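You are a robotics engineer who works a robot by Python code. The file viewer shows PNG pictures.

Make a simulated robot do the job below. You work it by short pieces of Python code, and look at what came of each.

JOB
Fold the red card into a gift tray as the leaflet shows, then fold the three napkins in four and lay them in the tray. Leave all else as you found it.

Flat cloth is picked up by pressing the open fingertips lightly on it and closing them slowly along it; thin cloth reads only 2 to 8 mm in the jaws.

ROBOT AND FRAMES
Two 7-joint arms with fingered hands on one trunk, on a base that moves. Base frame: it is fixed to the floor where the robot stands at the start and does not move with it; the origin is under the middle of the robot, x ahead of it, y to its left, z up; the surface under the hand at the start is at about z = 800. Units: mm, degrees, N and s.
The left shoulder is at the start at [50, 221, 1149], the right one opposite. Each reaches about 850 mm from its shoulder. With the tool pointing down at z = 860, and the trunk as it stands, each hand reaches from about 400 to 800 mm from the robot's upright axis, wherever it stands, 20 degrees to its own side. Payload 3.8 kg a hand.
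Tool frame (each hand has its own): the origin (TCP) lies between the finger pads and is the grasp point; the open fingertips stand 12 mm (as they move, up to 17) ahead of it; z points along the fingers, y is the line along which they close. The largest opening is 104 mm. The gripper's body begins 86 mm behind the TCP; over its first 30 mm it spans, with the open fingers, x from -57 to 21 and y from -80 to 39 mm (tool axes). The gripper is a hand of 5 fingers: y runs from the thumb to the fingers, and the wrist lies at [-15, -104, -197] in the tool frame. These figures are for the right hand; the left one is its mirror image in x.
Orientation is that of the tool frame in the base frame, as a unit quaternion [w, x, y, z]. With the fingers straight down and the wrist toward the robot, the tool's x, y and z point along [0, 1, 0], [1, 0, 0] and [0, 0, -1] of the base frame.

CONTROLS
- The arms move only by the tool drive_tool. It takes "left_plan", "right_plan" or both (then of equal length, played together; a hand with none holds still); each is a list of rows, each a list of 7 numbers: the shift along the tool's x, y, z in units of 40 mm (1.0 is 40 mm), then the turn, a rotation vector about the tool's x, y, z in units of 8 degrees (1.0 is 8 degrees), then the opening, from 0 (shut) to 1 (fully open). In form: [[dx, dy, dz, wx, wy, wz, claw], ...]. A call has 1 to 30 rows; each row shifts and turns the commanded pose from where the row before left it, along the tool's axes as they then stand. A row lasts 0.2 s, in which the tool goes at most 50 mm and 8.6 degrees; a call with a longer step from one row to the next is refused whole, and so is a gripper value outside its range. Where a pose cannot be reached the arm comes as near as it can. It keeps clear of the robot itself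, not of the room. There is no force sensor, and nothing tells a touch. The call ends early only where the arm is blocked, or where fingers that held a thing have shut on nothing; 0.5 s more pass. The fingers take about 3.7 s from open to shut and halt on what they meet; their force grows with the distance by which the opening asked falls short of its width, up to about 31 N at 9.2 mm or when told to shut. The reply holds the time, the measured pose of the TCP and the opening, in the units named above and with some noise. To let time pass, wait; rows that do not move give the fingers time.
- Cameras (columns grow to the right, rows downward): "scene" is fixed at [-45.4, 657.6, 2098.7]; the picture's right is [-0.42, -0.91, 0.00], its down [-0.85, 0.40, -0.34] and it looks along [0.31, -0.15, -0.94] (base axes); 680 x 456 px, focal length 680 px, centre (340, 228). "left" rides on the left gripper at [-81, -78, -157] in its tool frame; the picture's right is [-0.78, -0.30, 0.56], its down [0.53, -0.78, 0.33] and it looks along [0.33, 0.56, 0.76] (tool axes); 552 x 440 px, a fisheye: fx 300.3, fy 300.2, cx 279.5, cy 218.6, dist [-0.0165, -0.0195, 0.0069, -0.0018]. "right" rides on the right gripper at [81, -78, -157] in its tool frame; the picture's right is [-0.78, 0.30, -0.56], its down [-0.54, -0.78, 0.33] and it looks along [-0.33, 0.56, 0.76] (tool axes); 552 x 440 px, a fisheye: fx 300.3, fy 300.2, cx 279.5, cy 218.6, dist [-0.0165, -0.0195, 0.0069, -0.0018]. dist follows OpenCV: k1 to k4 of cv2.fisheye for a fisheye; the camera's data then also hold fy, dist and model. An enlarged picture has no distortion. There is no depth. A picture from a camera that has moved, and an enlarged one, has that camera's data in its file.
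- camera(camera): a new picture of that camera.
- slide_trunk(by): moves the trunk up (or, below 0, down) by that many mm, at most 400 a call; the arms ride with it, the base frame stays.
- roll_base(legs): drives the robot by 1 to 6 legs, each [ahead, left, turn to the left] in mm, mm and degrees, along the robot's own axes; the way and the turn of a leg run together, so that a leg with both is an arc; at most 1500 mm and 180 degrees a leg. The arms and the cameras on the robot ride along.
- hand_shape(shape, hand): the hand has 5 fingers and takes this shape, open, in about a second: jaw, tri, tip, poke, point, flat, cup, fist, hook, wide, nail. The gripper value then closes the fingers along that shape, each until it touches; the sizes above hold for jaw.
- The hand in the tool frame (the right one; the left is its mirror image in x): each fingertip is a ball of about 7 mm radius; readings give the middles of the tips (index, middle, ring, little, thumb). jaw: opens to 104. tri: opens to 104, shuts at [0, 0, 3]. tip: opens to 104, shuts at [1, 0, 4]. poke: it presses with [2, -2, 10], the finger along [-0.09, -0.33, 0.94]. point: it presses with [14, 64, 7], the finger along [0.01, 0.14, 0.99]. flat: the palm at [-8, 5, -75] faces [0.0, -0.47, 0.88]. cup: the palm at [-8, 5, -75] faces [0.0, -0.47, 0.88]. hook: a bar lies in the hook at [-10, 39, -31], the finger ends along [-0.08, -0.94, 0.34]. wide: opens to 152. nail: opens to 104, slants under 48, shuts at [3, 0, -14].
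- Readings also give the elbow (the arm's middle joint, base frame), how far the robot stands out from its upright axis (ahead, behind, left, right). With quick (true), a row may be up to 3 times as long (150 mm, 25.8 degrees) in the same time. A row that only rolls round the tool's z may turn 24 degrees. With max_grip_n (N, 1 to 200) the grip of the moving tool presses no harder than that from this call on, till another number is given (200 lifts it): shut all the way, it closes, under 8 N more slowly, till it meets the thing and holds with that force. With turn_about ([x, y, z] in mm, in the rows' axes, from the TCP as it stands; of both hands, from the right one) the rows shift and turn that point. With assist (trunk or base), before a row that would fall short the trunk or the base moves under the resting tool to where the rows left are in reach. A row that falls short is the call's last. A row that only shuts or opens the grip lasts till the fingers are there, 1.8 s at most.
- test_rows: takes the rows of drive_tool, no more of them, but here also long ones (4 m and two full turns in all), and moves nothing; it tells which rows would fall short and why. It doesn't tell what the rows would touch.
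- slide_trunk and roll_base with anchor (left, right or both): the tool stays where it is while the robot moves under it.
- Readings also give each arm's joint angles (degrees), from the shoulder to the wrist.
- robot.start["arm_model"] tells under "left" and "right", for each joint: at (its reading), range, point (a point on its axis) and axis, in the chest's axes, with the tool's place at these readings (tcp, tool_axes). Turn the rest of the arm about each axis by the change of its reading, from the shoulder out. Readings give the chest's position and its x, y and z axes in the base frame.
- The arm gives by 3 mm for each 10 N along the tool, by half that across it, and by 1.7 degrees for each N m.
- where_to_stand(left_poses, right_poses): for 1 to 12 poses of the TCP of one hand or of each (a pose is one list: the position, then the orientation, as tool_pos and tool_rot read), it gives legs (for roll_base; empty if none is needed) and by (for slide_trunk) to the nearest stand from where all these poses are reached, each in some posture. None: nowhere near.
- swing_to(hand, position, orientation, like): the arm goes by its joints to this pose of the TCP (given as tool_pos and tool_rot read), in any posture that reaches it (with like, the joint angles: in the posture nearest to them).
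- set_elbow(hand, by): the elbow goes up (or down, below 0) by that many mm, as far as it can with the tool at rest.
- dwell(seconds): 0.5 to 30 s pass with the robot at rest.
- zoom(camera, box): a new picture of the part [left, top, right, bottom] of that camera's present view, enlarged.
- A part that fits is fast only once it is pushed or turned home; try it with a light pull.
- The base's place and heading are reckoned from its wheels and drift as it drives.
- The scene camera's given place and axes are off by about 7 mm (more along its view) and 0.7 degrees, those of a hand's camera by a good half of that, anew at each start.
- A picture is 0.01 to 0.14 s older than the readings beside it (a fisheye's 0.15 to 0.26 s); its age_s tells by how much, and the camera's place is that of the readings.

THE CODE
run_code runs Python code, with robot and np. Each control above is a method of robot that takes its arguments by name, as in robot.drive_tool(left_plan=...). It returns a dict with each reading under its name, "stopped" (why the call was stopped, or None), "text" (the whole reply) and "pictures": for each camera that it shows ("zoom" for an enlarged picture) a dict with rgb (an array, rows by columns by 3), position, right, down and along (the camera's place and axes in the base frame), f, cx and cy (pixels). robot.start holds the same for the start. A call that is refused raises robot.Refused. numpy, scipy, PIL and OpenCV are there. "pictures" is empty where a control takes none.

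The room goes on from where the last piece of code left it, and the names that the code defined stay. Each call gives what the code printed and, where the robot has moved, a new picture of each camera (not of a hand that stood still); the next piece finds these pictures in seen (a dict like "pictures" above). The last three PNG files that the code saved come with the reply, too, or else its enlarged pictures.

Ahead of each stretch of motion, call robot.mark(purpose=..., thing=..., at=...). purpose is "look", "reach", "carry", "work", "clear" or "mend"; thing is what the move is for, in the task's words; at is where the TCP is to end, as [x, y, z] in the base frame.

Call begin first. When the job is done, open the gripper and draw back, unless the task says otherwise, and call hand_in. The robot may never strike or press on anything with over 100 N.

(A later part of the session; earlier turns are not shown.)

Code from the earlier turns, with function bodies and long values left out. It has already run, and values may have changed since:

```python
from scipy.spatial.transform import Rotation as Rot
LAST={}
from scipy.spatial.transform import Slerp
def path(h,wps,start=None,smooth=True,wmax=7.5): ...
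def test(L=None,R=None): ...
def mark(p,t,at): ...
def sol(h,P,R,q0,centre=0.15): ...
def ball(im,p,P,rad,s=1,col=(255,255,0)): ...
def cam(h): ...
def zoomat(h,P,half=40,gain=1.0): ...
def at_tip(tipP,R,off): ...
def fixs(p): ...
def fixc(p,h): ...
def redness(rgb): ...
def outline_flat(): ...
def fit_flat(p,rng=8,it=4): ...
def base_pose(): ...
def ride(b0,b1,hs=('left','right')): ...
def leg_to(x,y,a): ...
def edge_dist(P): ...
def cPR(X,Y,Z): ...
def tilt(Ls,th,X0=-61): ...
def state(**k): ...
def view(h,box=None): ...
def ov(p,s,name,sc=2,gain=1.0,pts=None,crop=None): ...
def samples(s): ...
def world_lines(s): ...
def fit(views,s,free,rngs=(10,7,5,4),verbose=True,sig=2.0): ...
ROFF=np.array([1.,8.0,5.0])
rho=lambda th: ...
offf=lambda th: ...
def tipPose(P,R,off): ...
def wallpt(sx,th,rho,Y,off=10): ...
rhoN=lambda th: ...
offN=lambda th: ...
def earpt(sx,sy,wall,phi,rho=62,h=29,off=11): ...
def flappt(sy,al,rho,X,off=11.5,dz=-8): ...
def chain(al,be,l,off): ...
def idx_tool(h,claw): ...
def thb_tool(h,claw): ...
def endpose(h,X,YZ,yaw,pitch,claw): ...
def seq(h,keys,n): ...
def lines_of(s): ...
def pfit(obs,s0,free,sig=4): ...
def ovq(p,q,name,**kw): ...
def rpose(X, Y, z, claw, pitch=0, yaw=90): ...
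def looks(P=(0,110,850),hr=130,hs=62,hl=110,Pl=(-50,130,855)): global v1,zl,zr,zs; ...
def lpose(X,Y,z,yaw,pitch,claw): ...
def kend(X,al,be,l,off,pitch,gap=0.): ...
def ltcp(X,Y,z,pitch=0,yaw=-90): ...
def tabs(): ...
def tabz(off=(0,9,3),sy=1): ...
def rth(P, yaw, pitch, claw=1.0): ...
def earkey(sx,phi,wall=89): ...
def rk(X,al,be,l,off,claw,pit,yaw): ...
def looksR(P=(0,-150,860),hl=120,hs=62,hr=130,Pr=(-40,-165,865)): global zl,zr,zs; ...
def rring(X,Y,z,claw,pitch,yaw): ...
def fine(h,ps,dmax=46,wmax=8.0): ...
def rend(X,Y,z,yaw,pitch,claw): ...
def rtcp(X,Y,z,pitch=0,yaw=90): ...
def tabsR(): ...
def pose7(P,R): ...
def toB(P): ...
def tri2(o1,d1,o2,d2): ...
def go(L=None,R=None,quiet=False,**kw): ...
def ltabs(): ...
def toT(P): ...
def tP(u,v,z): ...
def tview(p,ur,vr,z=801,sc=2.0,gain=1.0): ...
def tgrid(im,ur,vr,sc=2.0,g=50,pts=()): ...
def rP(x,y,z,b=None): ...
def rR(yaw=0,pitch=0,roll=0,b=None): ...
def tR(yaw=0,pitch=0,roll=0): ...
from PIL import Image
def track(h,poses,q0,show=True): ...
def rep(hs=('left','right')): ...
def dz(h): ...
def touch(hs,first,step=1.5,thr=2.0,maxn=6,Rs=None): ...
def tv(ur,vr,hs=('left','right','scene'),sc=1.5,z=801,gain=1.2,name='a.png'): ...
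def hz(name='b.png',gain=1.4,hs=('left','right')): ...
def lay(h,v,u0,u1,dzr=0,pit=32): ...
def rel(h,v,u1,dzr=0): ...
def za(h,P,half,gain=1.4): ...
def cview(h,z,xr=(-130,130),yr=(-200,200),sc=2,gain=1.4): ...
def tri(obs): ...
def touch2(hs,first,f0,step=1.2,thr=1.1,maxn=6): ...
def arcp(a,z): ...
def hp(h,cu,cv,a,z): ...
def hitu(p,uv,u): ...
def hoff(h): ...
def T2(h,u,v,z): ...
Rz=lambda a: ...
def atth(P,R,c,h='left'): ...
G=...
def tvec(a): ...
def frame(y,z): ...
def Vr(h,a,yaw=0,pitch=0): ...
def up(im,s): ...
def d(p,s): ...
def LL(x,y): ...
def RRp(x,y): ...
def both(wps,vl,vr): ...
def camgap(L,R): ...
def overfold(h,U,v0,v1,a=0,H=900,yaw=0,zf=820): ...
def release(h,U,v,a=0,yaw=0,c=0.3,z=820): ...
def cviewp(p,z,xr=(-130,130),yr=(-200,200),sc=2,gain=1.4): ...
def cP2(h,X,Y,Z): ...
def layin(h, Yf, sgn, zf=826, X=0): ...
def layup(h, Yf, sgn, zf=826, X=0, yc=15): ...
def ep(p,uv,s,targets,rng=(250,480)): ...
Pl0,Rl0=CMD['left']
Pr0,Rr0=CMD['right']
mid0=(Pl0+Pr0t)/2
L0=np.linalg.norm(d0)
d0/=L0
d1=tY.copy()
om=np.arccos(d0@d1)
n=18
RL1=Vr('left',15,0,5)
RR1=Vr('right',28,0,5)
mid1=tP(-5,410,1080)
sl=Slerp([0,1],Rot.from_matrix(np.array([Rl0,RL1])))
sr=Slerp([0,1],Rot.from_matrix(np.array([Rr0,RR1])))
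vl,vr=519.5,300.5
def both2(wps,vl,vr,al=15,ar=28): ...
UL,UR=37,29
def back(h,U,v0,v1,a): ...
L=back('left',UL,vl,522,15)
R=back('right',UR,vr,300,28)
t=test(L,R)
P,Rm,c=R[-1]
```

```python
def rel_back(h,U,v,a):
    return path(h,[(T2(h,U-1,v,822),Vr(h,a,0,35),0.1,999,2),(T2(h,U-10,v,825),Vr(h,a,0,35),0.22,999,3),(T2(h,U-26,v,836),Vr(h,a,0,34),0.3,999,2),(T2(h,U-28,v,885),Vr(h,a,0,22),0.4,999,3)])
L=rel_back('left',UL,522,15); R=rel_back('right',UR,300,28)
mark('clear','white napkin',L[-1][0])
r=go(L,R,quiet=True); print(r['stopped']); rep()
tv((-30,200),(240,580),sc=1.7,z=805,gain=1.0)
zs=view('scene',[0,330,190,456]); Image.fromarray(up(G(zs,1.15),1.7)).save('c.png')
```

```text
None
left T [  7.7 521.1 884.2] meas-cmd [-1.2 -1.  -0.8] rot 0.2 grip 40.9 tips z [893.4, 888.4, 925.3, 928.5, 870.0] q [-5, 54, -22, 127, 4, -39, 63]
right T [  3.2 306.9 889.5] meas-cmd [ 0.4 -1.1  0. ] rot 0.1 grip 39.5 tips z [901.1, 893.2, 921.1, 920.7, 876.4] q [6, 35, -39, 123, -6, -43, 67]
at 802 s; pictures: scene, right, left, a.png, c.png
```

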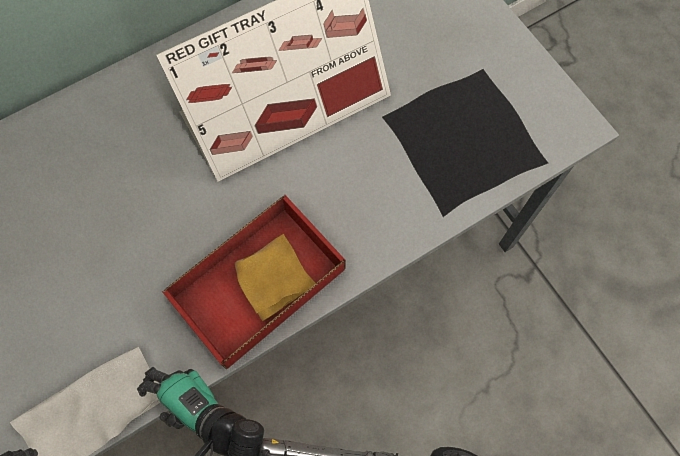

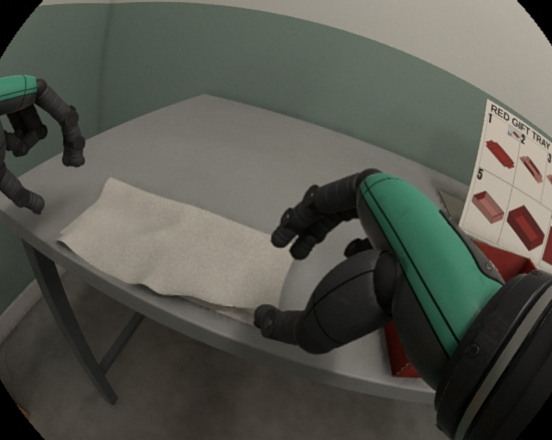

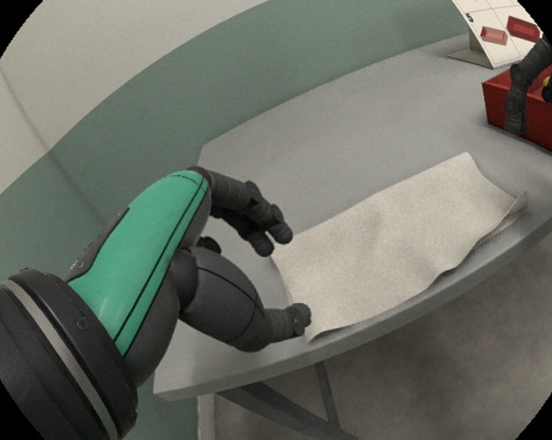

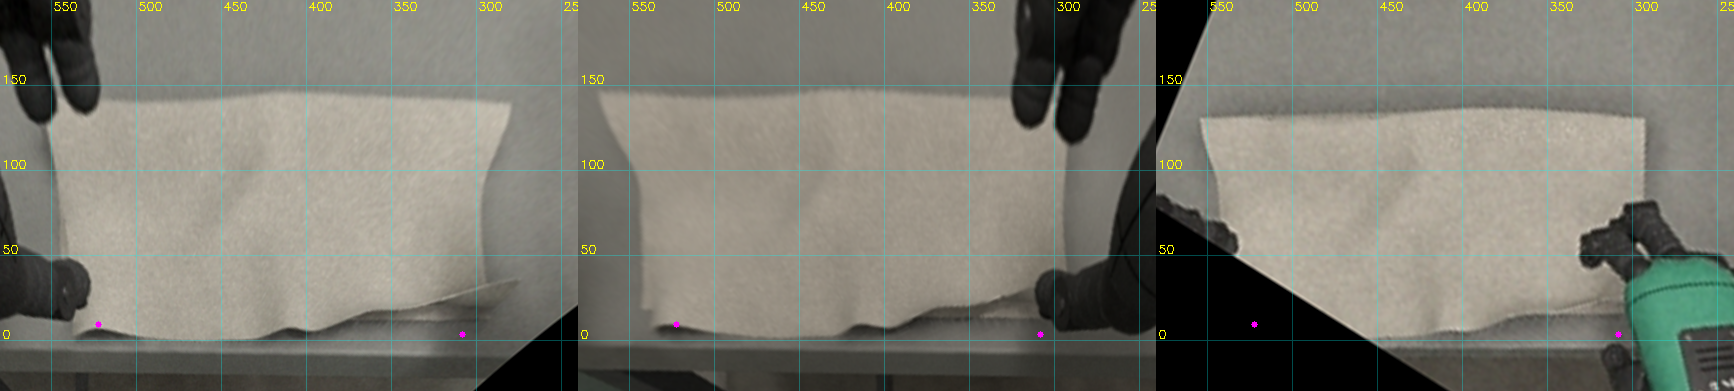

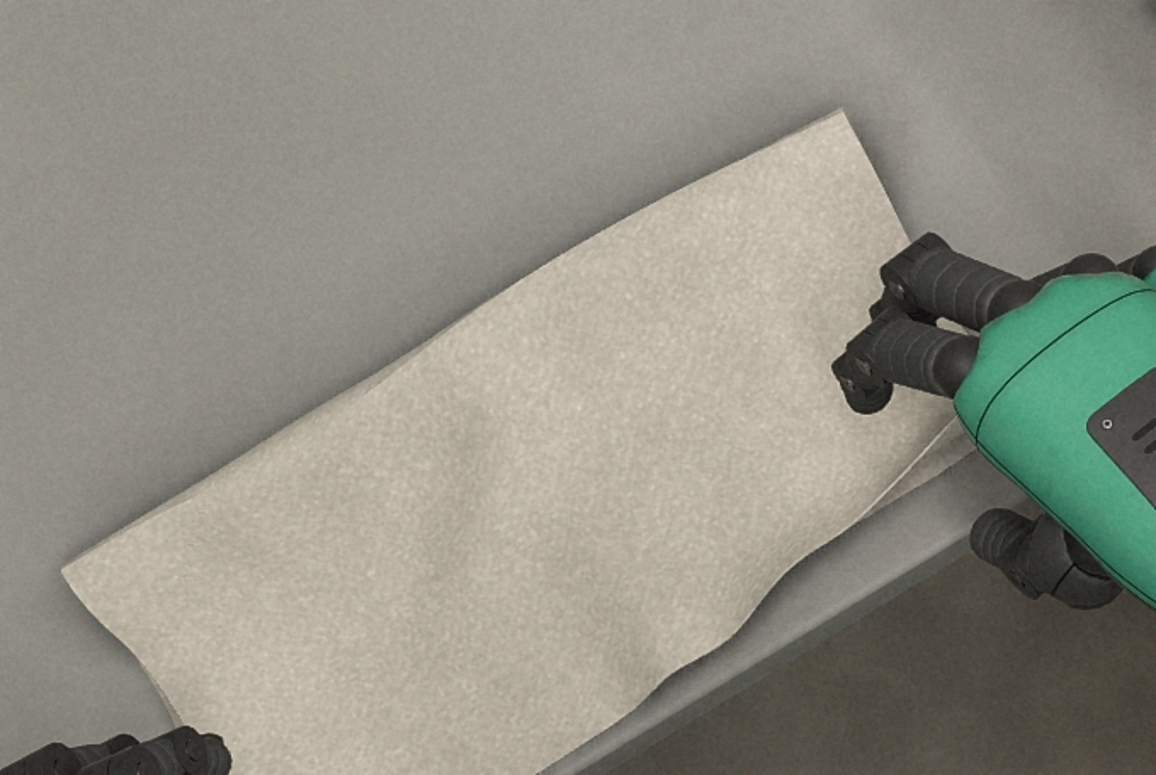

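```python
zl=view('left',[455,150,552,250]); Image.fromarray(up(G(zl,1.2),1.5)).save('c.png')
R0=tR(-55,0.3)
L=path('left',[(tP(40,470,875),tR(-25,12),0.55,30,4),(tP(66,425,840),tR(-52,1),0.72,30,4),(tP(68,421,820),R0,0.74,15,2),(tP(68,421,811.2),R0,0.74,5,2),(tP(68,421,811.2),R0,0.74,5,1)])
R=path('right',[(T2('right',-30,262,895),Vr('right',24,0,32),0.45,40,4),(T2('right',-60,250,880),Vr('right',24,0,45),0.5,30,4)])
print(camgap(L,R)); t=test(L,R)
Lf=path('left',[(tP(105,408,811.2),tR(-40,0.3),0.74,999,4),(tP(128,385,811.2),tR(5,0.3),0.74,999,9),(tP(118,377,811.2),tR(35,0.3),0.74,999,6),(tP(100,375,811.2),tR(37,0.3),0.74,999,3)],start=L[-1])
print(camgap(Lf,[R[-1]]))
q=np.array(LAST['left_joint angles'])
for P,Rm,c in (L+Lf)[::4]+[Lf[-1]]:
    q,e,m,el=sol('left',P,Rm,q); print(np.round(q).astype(int),round(e,1),toT(el))
```

```text
[187, 189, 192, 196, 211, 228, 246, 266, 266, 267, 266, 266, 266]
test 13 rows: every row is in reach
left fingertips at the last pose, as now bent (base frame): [[258.0, 999.0, 807.0], [271.0, 1010.0, 807.0], [258.0, 1047.0, 866.0], [266.0, 1056.0, 873.0], [226.0, 1047.0, 808.0]]
right fingertips at the last pose, as now bent (base frame): [[164.0, 858.0, 904.0], [171.0, 842.0, 899.0], [119.0, 796.0, 908.0], [119.0, 782.0, 908.0], [127.0, 843.0, 862.0]]
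[267, 268, 269, 270, 269, 269, 270, 273, 277, 281, 287, 293, 299, 305, 312, 319, 326, 333, 340, 337, 332, 326]
[  5  56 -30 125  11 -41  56] 0.0 [-390.3  790.6 1049.3]
[ 35  50 -52 111  38 -47  22] 0.0 [-297.7  766.5 1057.8]
[ 48  39 -60  91  64 -50 -14] 0.0 [-240.6  720.7 1057.1]
[ 46  37 -59  88  64 -50 -18] 0.0 [-241.8  712.  1047.7]
[ 47  31 -59  83  50 -50   1] 0.0 [-227.4  684.9 1040.8]
[ 46  26 -58  83  30 -56  30] 0.0 [-223.   660.9 1030.4]
[ 47  19 -60  80  16 -66  54] 0.0 [-214.1  630.3 1025.3]
[ 48  13 -62  76   8 -79  74] 0.0 [-204.4  598.2 1026.1]
[ 50   8 -64  71   6 -89  88] 0.0 [-197.9  573.2 1029.4]
[ 50   9 -66  75   7 -91  91] 0.0 [-199.5  579.3 1028.3]
at 802 s; pictures: scene, c.png
```

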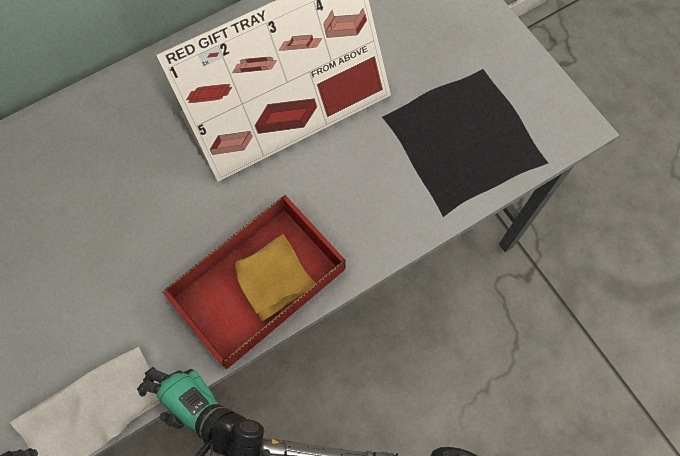

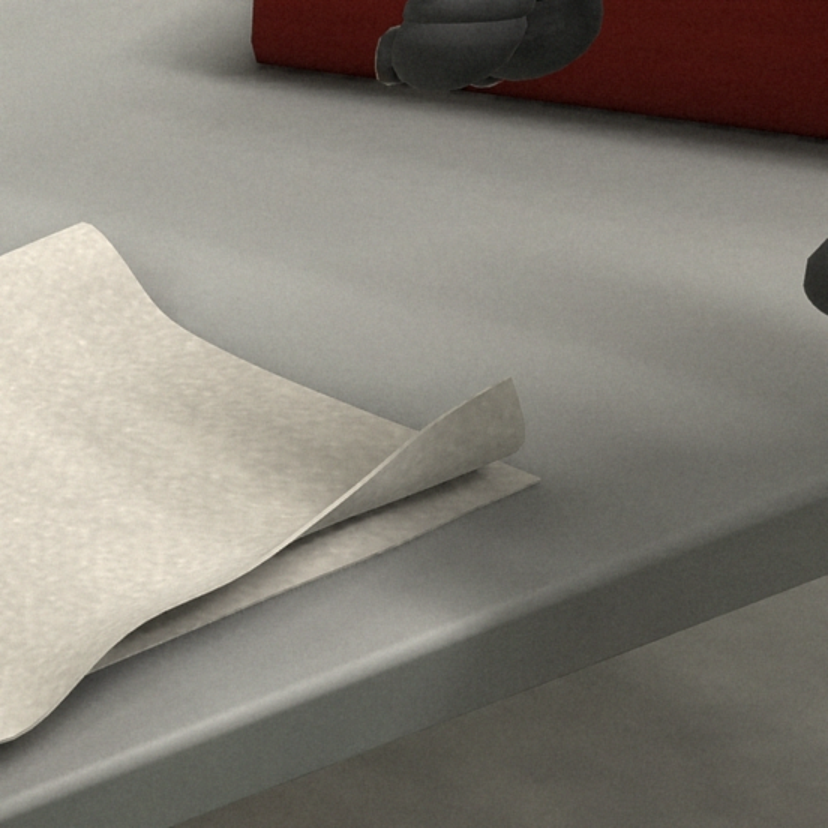

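```python
Rs=tR(0,0.3)
R=path('right',[(T2('right',20,303,850),Vr('right',10,0,7),0.4,999,3),(T2('right',24,303,822),Rs,0.4,999,2),(T2('right',20,303,813.3),Rs,0.4,999,2),(T2('right',-14,301,812.8),Rs,0.4,999,4),(T2('right',-32,298,822),Rs,0.4,999,2),(T2('right',-50,265,870),Vr('right',12,0,20),0.45,40,3),(T2('right',-60,250,880),Vr('right',24,0,45),0.5,30,4)])
L=path('left',[(None,None,None,999,9),(tP(40,480,875),tR(-25,12),0.55,30,4),(tP(66,430,840),tR(-52,1),0.72,30,4),(tP(68,421,820),R0,0.74,15,2),(tP(68,421,811.2),R0,0.74,5,2),(tP(68,421,811.2),R0,0.74,5,1)])
print(camgap(L,R)); t=test(L,R)
if 'every row' in t['text']:
    mark('work','white napkin, smooth its corner',T2('right',-14,301,812.8))
    r=go(L,R,quiet=True); print(r['stopped']); rep()
    zr=view('right',[130,170,290,330]); Image.fromarray(up(G(zr,1.4),1.5)).save('c.png')
    tv((-30,200),(240,580),sc=1.7,z=805,gain=1.0,hs=('left','scene'))
```

```text
[172, 158, 147, 138, 132, 129, 130, 130, 127, 121, 107, 93, 82, 83, 104, 133, 165, 188, 211, 232, 250, 266]
test 22 rows: every row is in reach
left fingertips at the last pose, as now bent (base frame): [[258.0, 999.0, 807.0], [270.0, 1010.0, 807.0], [258.0, 1047.0, 866.0], [266.0, 1055.0, 873.0], [226.0, 1046.0, 808.0]]
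right fingertips at the last pose, as now bent (base frame): [[163.0, 858.0, 904.0], [171.0, 842.0, 899.0], [118.0, 796.0, 908.0], [119.0, 782.0, 908.0], [126.0, 844.0, 862.0]]
None
left T [ 66.2 419.6 811.6] meas-cmd [-1.6 -1.6  0.4] rot 0.4 grip 75.9 tips z [808.3, 807.8, 866.8, 873.6, 807.9] q [45, 36, -58, 88, 64, -51, -19]
right T [-58.6 257.1 884.6] meas-cmd [-0.5 -1.   0.1] rot 0.1 grip 50.0 tips z [907.6, 903.2, 908.1, 908.0, 858.3] q [-14, 47, -40, 127, -74, -34, 115]
at 807 s; pictures: scene, right, left, c.png, a.png
```

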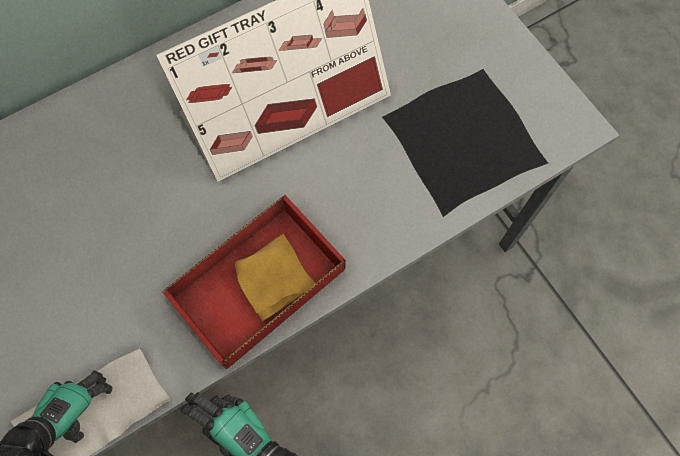

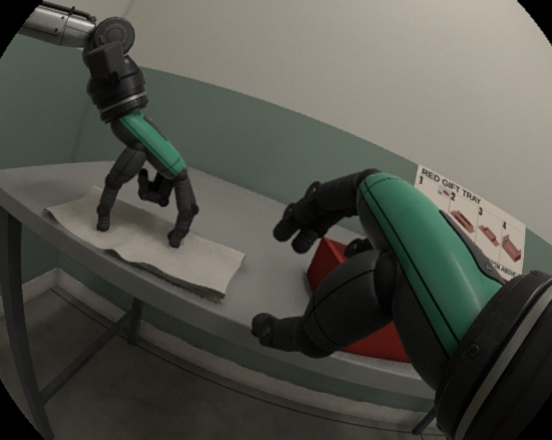

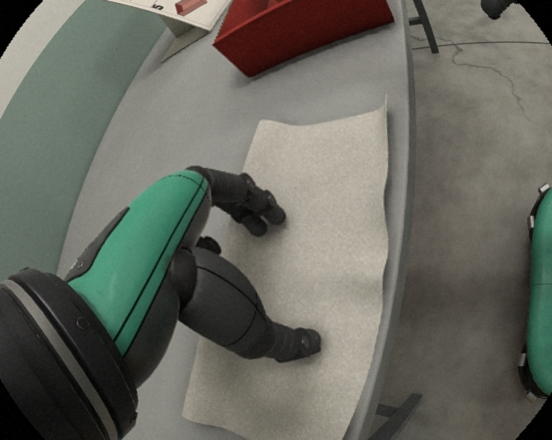

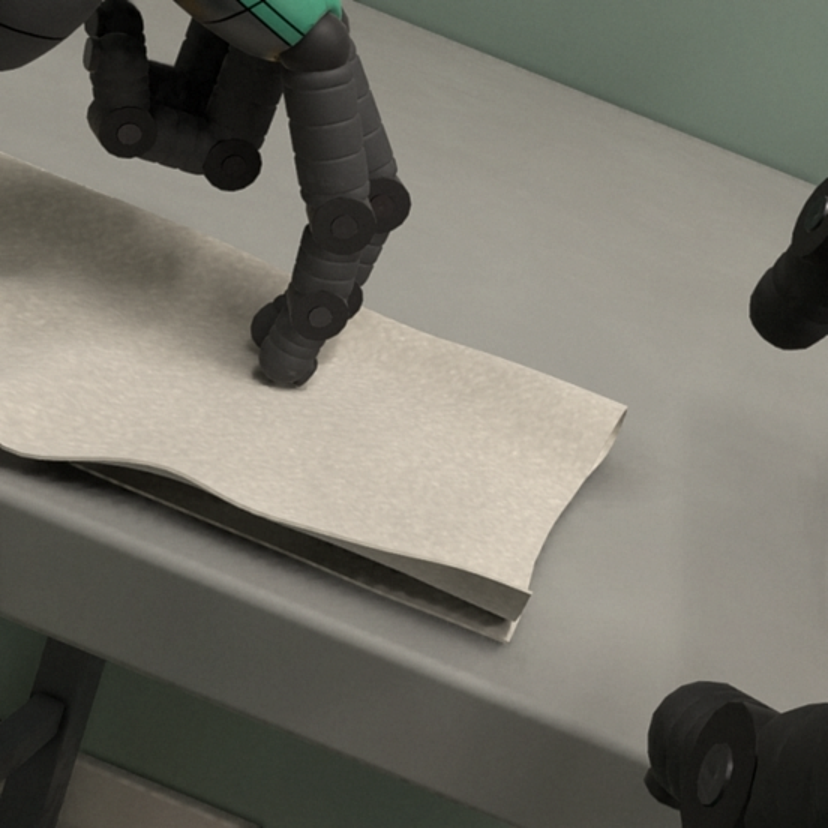

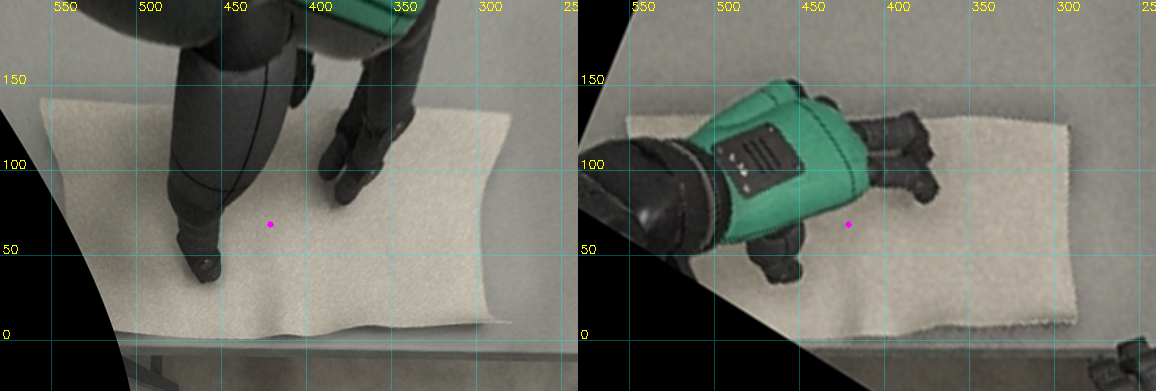

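```python
zp=810.6
Lf=path('left',[(tP(72,420,zp),tR(-54,0.3),0.74,999,1),(tP(108,408,zp),tR(-40,0.3),0.74,999,4),(tP(130,387,zp),tR(5,0.3),0.74,999,9),(tP(122,378,zp),tR(34,0.3),0.74,999,6),(tP(108,376,zp),tR(36,0.3),0.74,999,3)])
mark('work','white napkin, turn it for the second fold',Lf[-1][0])
r=go(Lf,quiet=True); print(r['stopped']); rep(('left',))
tv((-60,260),(260,490),sc=2.2,z=804,gain=1.0,hs=('left','scene'))
```

```text
None
left T [106.5 373.6 812.7] meas-cmd [-1.2 -2.6  2.1] rot 0.5 grip 58.1 tips z [809.3, 809.6, 873.9, 879.5, 809.8] q [43, 5, -54, 73, -4, -90, 82]
at 812 s; pictures: scene, left, a.png
```

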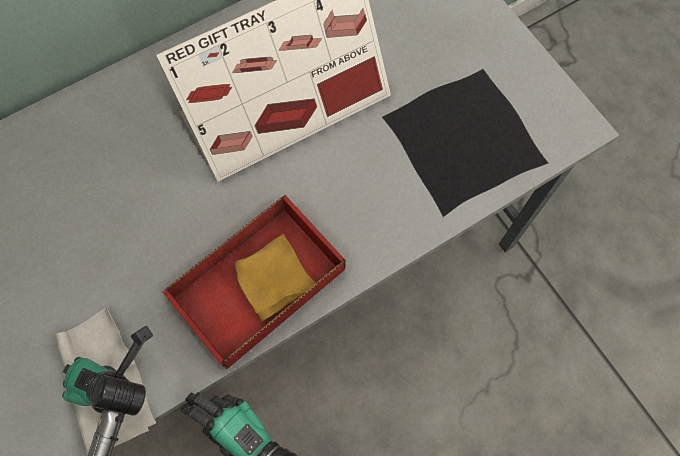

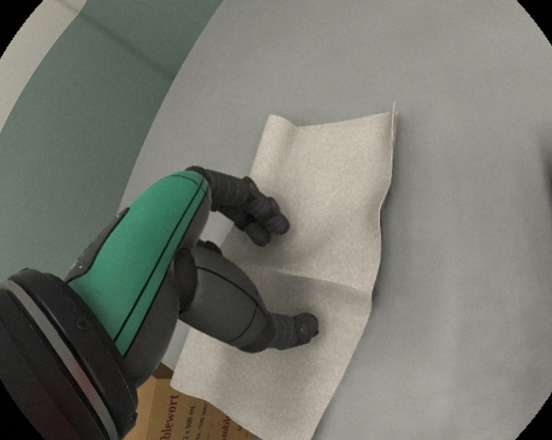

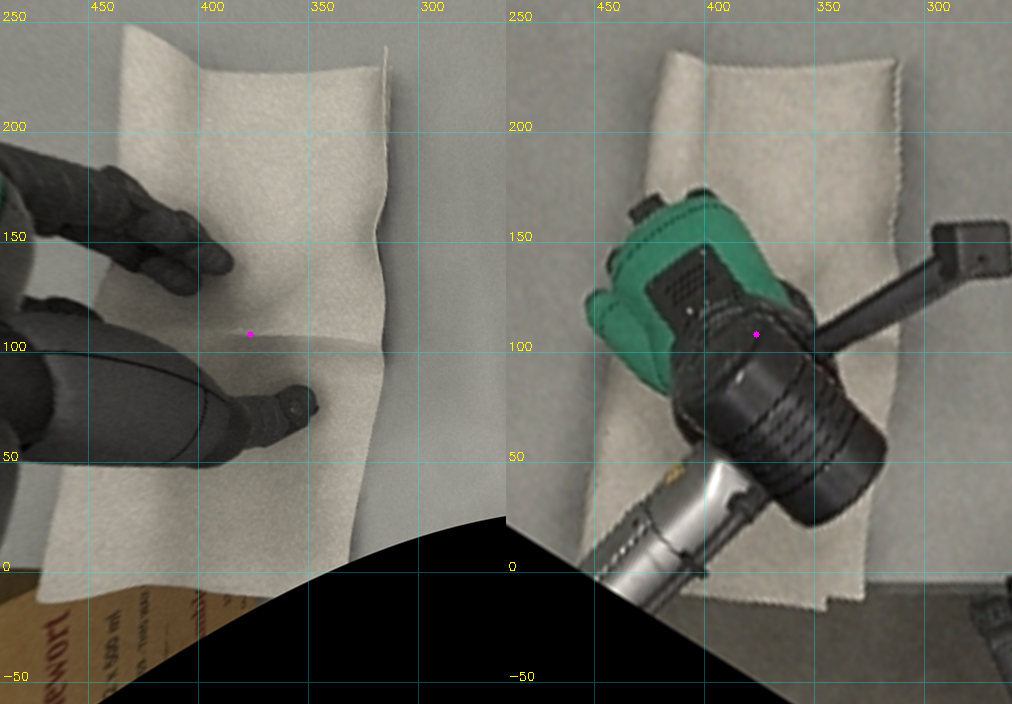

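```python
Lf=path('left',[(tP(107,376,812.6),tR(36,0.3),0.76,999,4),(tP(106,376,812.2),tR(37,0.3),0.77,999,2),(tP(100,376,812),tR(40,0.3),0.77,999,3)])
r=go(Lf,quiet=True); print(r['stopped']); rep(('left',))
tv((-60,260),(260,490),sc=2.2,z=804,gain=1.0,hs=('left','scene'))
zr=view('right',[90,140,290,340]); Image.fromarray(up(G(zr,1.4),1.6)).save('c.png')
```

```text
None
left T [ 98.6 375.4 812.6] meas-cmd [-1.2 -0.8  0.6] rot 0.2 grip 81.9 tips z [808.6, 809.3, 867.0, 873.7, 809.2] q [42, 4, -53, 74, -6, -93, 85]
at 816 s; pictures: scene, left, a.png, c.png
```

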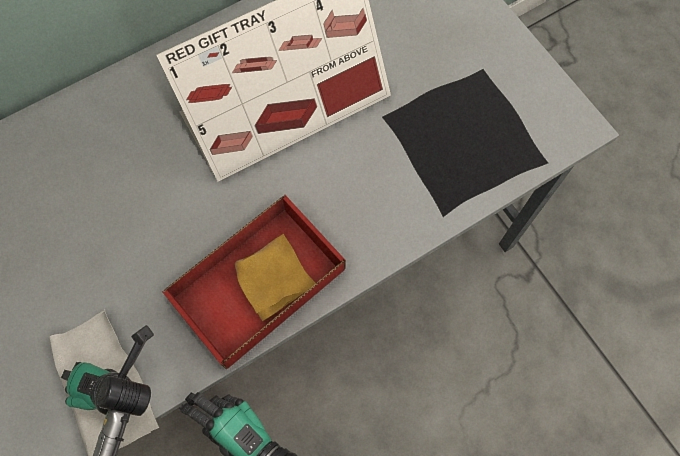

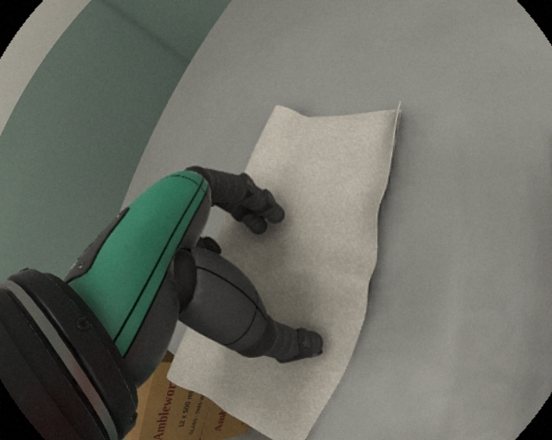

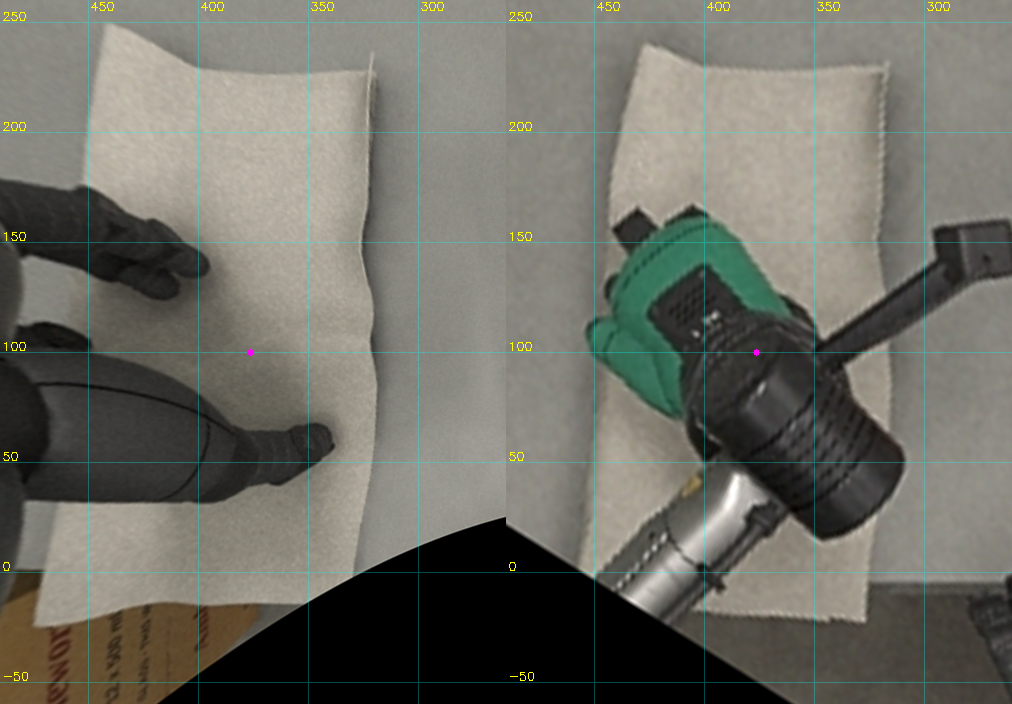

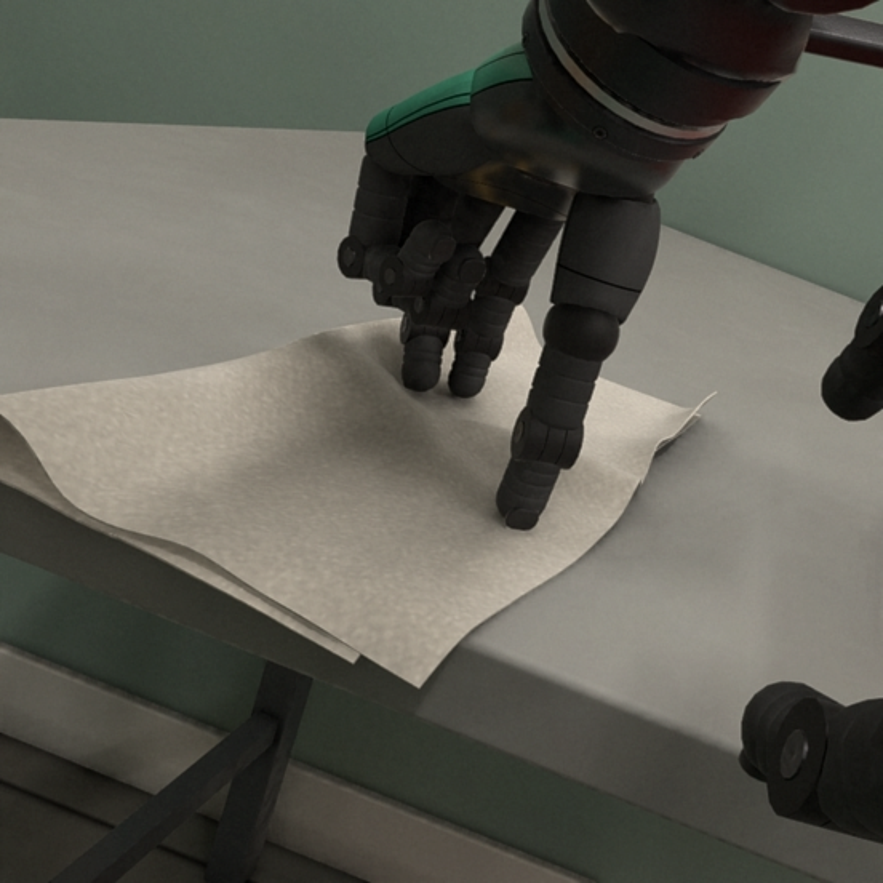

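```python
vl,vr=434,354; a=24
L=path('left',[(tP(93,375,812),tR(43,0.3),0.77,999,2),(tP(92,375,826),tR(42,1),0.77,999,2),(tP(55,410,868),Vr('left',8,24,18),0.65,999,4),(T2('left',-10,vl+4,872),Vr('left',18,6,40),0.55,999,4),(T2('left',-52,vl,842),Vr('left',a,0,53),0.5,999,3),(T2('left',-55,vl,812),Vr('left',a,0,55),0.5,999,2)])
R=path('right',[(None,None,0.5,999,8),(T2('right',-58,310,850),Vr('right',a,0,53),0.5,999,5),(T2('right',-55,vr,812),Vr('right',a,0,55),0.5,999,5)])
print(len(L),len(R),camgap(L,R)); t=test(L,R)
if 'every row' in t['text']:
    mark('reach','white napkin, near corners',L[-1][0])
    r=go(L,R,quiet=True); print(r['stopped']); rep()
    zl1=view('left',[250,170,450,370]); zr1=view('right',[110,170,310,370])
    Image.fromarray(np.hstack([up(G(zl1,1.2),1.5),up(G(zr1,1.5),1.5)])).save('b.png')
    tv((-60,260),(260,490),hs=('scene',),sc=2.2,z=804)
```

```text
18 18 [330, 331, 329, 327, 302, 273, 244, 215, 192, 169, 148, 130, 116, 99, 84, 77, 67, 59]
test 18 rows: every row is in reach
left fingertips at the last pose, as now bent (base frame): [[150.0, 1015.0, 850.0], [153.0, 1030.0, 846.0], [78.0, 1060.0, 829.0], [75.0, 1072.0, 829.0], [96.0, 1015.0, 771.0]]
right fingertips at the last pose, as now bent (base frame): [[152.0, 961.0, 843.0], [160.0, 947.0, 840.0], [105.0, 899.0, 834.0], [105.0, 885.0, 834.0], [118.0, 947.0, 787.0]]
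None
left T [-56.4 433.9 811.7] meas-cmd [-1.4 -0.3 -0.3] rot 0.3 grip 51.4 tips z [839.0, 834.6, 829.6, 829.3, 782.8] q [13, 51, -75, 104, -95, -57, 146]
right T [-53.5 361.6 816.6] meas-cmd [-0.4 -0.4  0.1] rot 0.5 grip 50.4 tips z [843.2, 840.1, 833.9, 833.6, 786.7] q [-2, 25, -56, 99, -106, -43, 132]
at 821 s; pictures: scene, right, left, b.png, a.png
```

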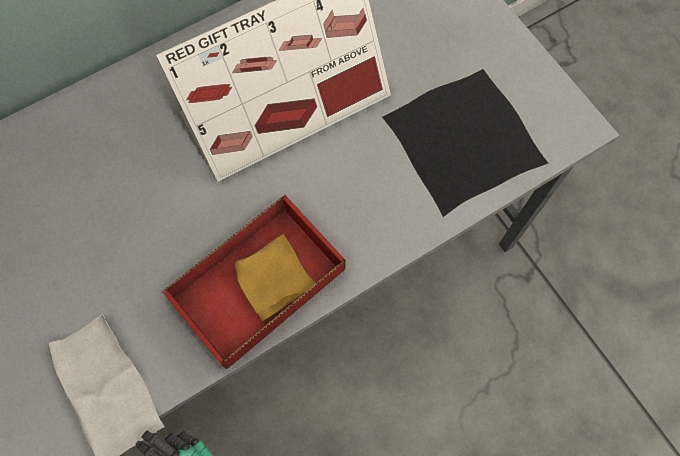

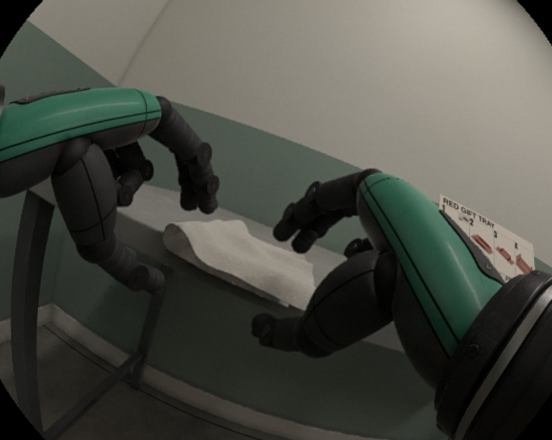

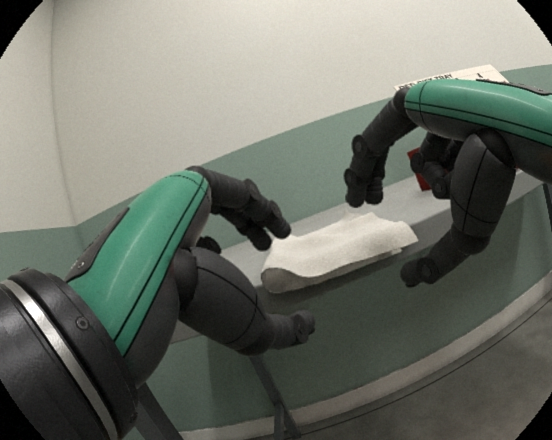

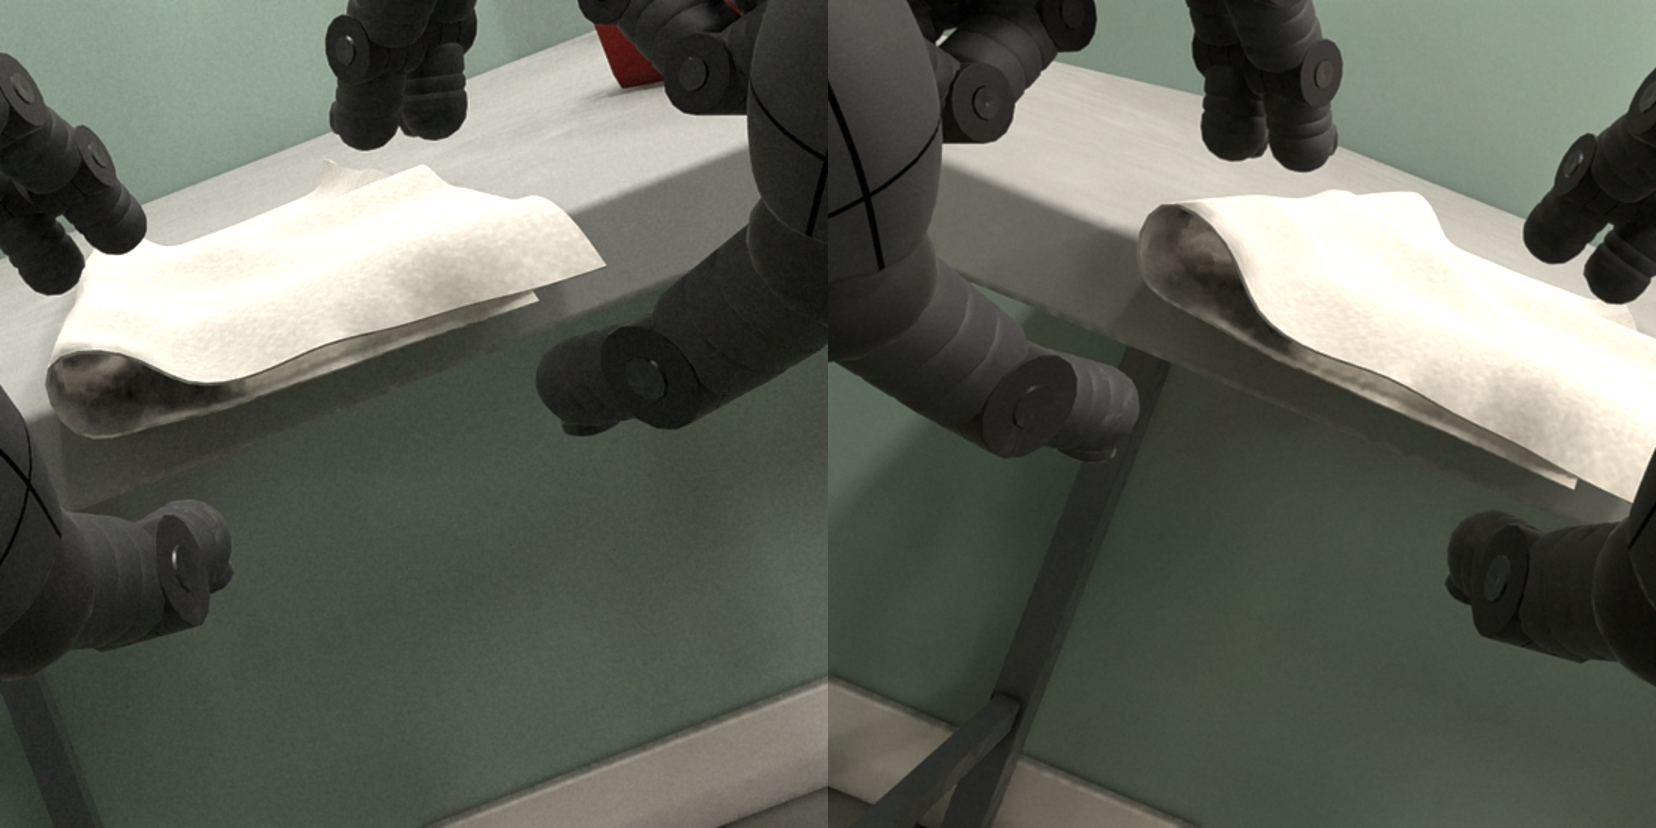

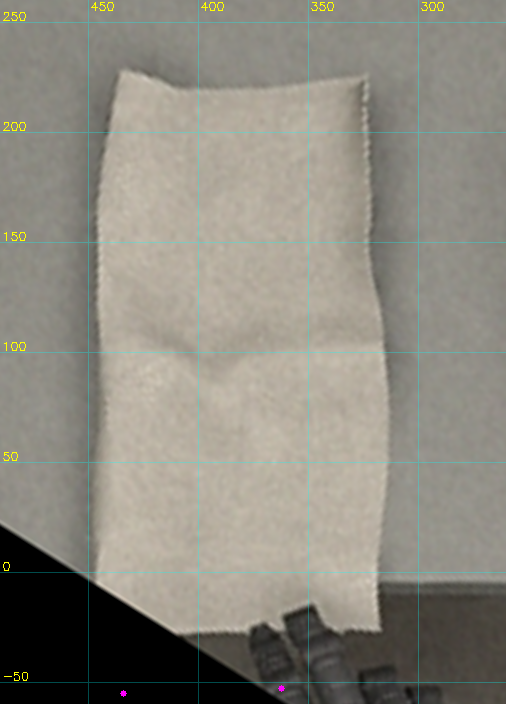

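```python
vl,vr=429,349
L,R=both([(-30,795,55,a,0.5,3),(8,794,55,a,0.5,3),(6.5,801,55,a,0.5,2),(2,808,55,a,0.5,2),(-3,818,55,a,0.5,2),(-3,821,55,a,0.44,1),(-7,812,55,a,0.12,7),(-8,809.5,55,a,0.0,3),(-8,809.5,55,a,0.0,1)],vl,vr)
t=test(L,R)
if 'every row' in t['text']:
    mark('reach','white napkin, near corners',L[-1][0])
    r=go(L,R,quiet=True,max_grip_n=15); print(r['stopped']); rep()
    zl1=view('left',[240,170,440,370]); zr1=view('right',[130,170,330,370])
    Image.fromarray(np.hstack([up(G(zl1,1.3),1.5),up(G(zr1,1.6),1.5)])).save('b.png')
    tv((-60,260),(260,490),hs=('scene',),sc=2.2,z=804)
```

```text
test 24 rows: every row is in reach
left fingertips at the last pose, as now bent (base frame): [[189.0, 1016.0, 836.0], [192.0, 1032.0, 832.0], [126.0, 1061.0, 827.0], [122.0, 1075.0, 827.0], [151.0, 1018.0, 780.0]]
right fingertips at the last pose, as now bent (base frame): [[199.0, 963.0, 841.0], [207.0, 949.0, 838.0], [152.0, 901.0, 832.0], [153.0, 887.0, 832.0], [165.0, 949.0, 785.0]]
None
left T [ -9.4 429.1 810.2] meas-cmd [-1.4 -0.1  0.7] rot 0.4 grip 5.6 tips z [816.6, 813.3, 835.8, 833.3, 803.4] q [18, 47, -74, 99, -93, -52, 148]
right T [ -5.6 356.4 814.5] meas-cmd [ 0.5 -0.5  0.5] rot 0.4 grip 0.0 tips z [817.5, 813.5, 836.3, 835.4, 804.6] q [4, 24, -55, 93, -104, -40, 135]
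at 828 s; pictures: scene, right, left, b.png, a.png
```

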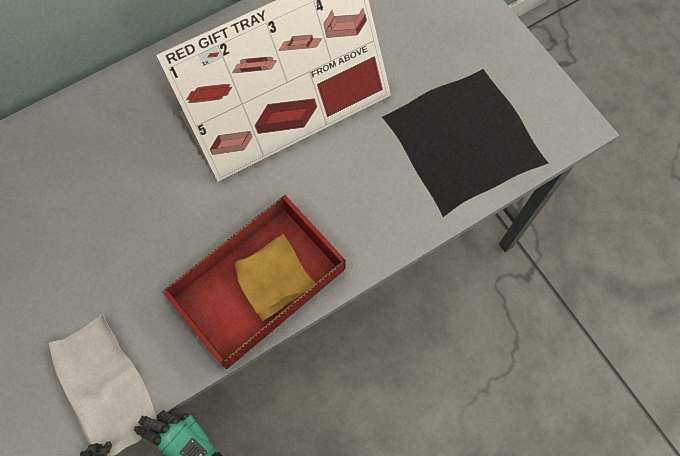

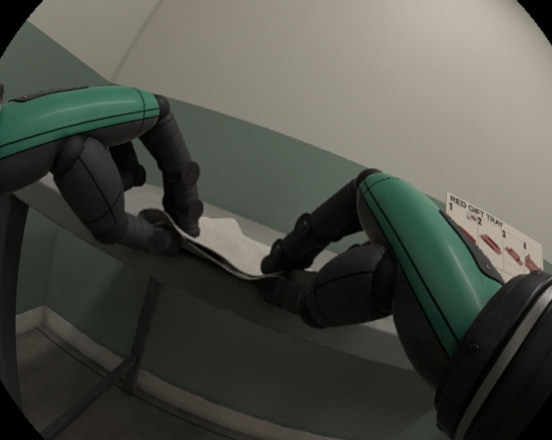

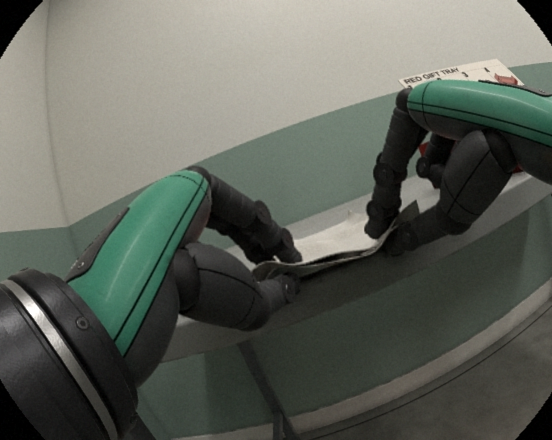

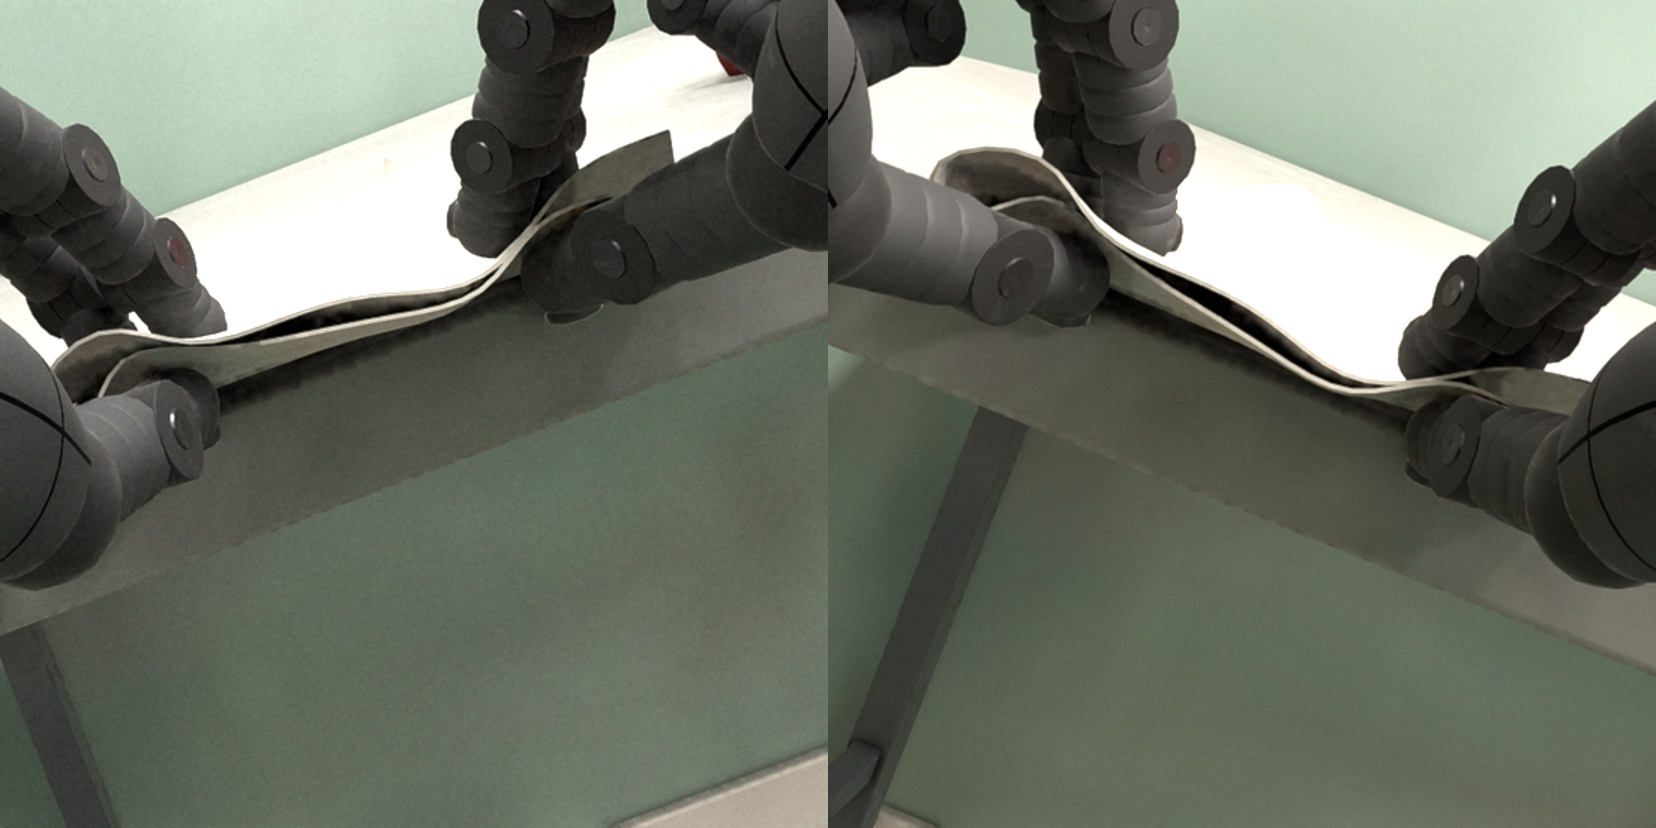

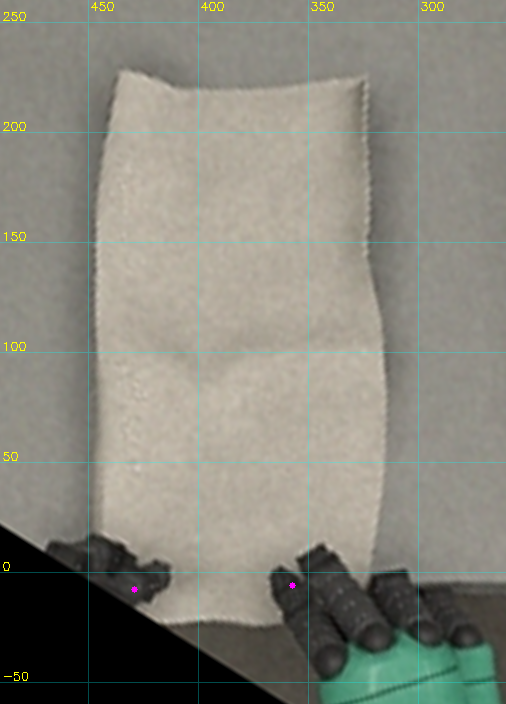

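```python
UL,UR=197,196
L=overfold('left',UL,vl,424,a=a,zf=829); R=overfold('right',UR,vr,345,a=a,zf=826)
print(camgap(L,R)); t=test(L,R)
if 'every row' in t['text']:
    mark('work','white napkin, second fold',L[-1][0])
    r=go(L,R,quiet=True); print(r['stopped']); rep()
    tv((40,280),(280,490),sc=2.2,z=806,gain=1.0)
```

```text
[59, 59, 59, 59, 59, 59, 59, 58, 58, 58, 58, 58, 58, 58, 58, 58, 58]
test 17 rows: every row is in reach
left fingertips at the last pose, as now bent (base frame): [[380.0, 1038.0, 827.0], [378.0, 1053.0, 821.0], [368.0, 1095.0, 879.0], [364.0, 1108.0, 879.0], [365.0, 1043.0, 828.0]]
right fingertips at the last pose, as now bent (base frame): [[385.0, 988.0, 832.0], [389.0, 973.0, 824.0], [391.0, 928.0, 879.0], [392.0, 916.0, 880.0], [374.0, 976.0, 829.0]]
None
left T [196.4 422.4 828.8] meas-cmd [-0.4 -1.7 -0.2] rot 0.1 grip 3.1 tips z [827.8, 822.0, 879.0, 878.5, 828.1] q [67, 25, -79, 57, 72, -39, 40]
right T [198.1 354.1 832.1] meas-cmd [-0.   1.1  1.6] rot 0.4 grip 0.0 tips z [834.5, 823.7, 881.1, 880.8, 829.5] q [53, 5, -44, 51, 37, -52, 38]
at 832 s; pictures: scene, right, left, a.png
```

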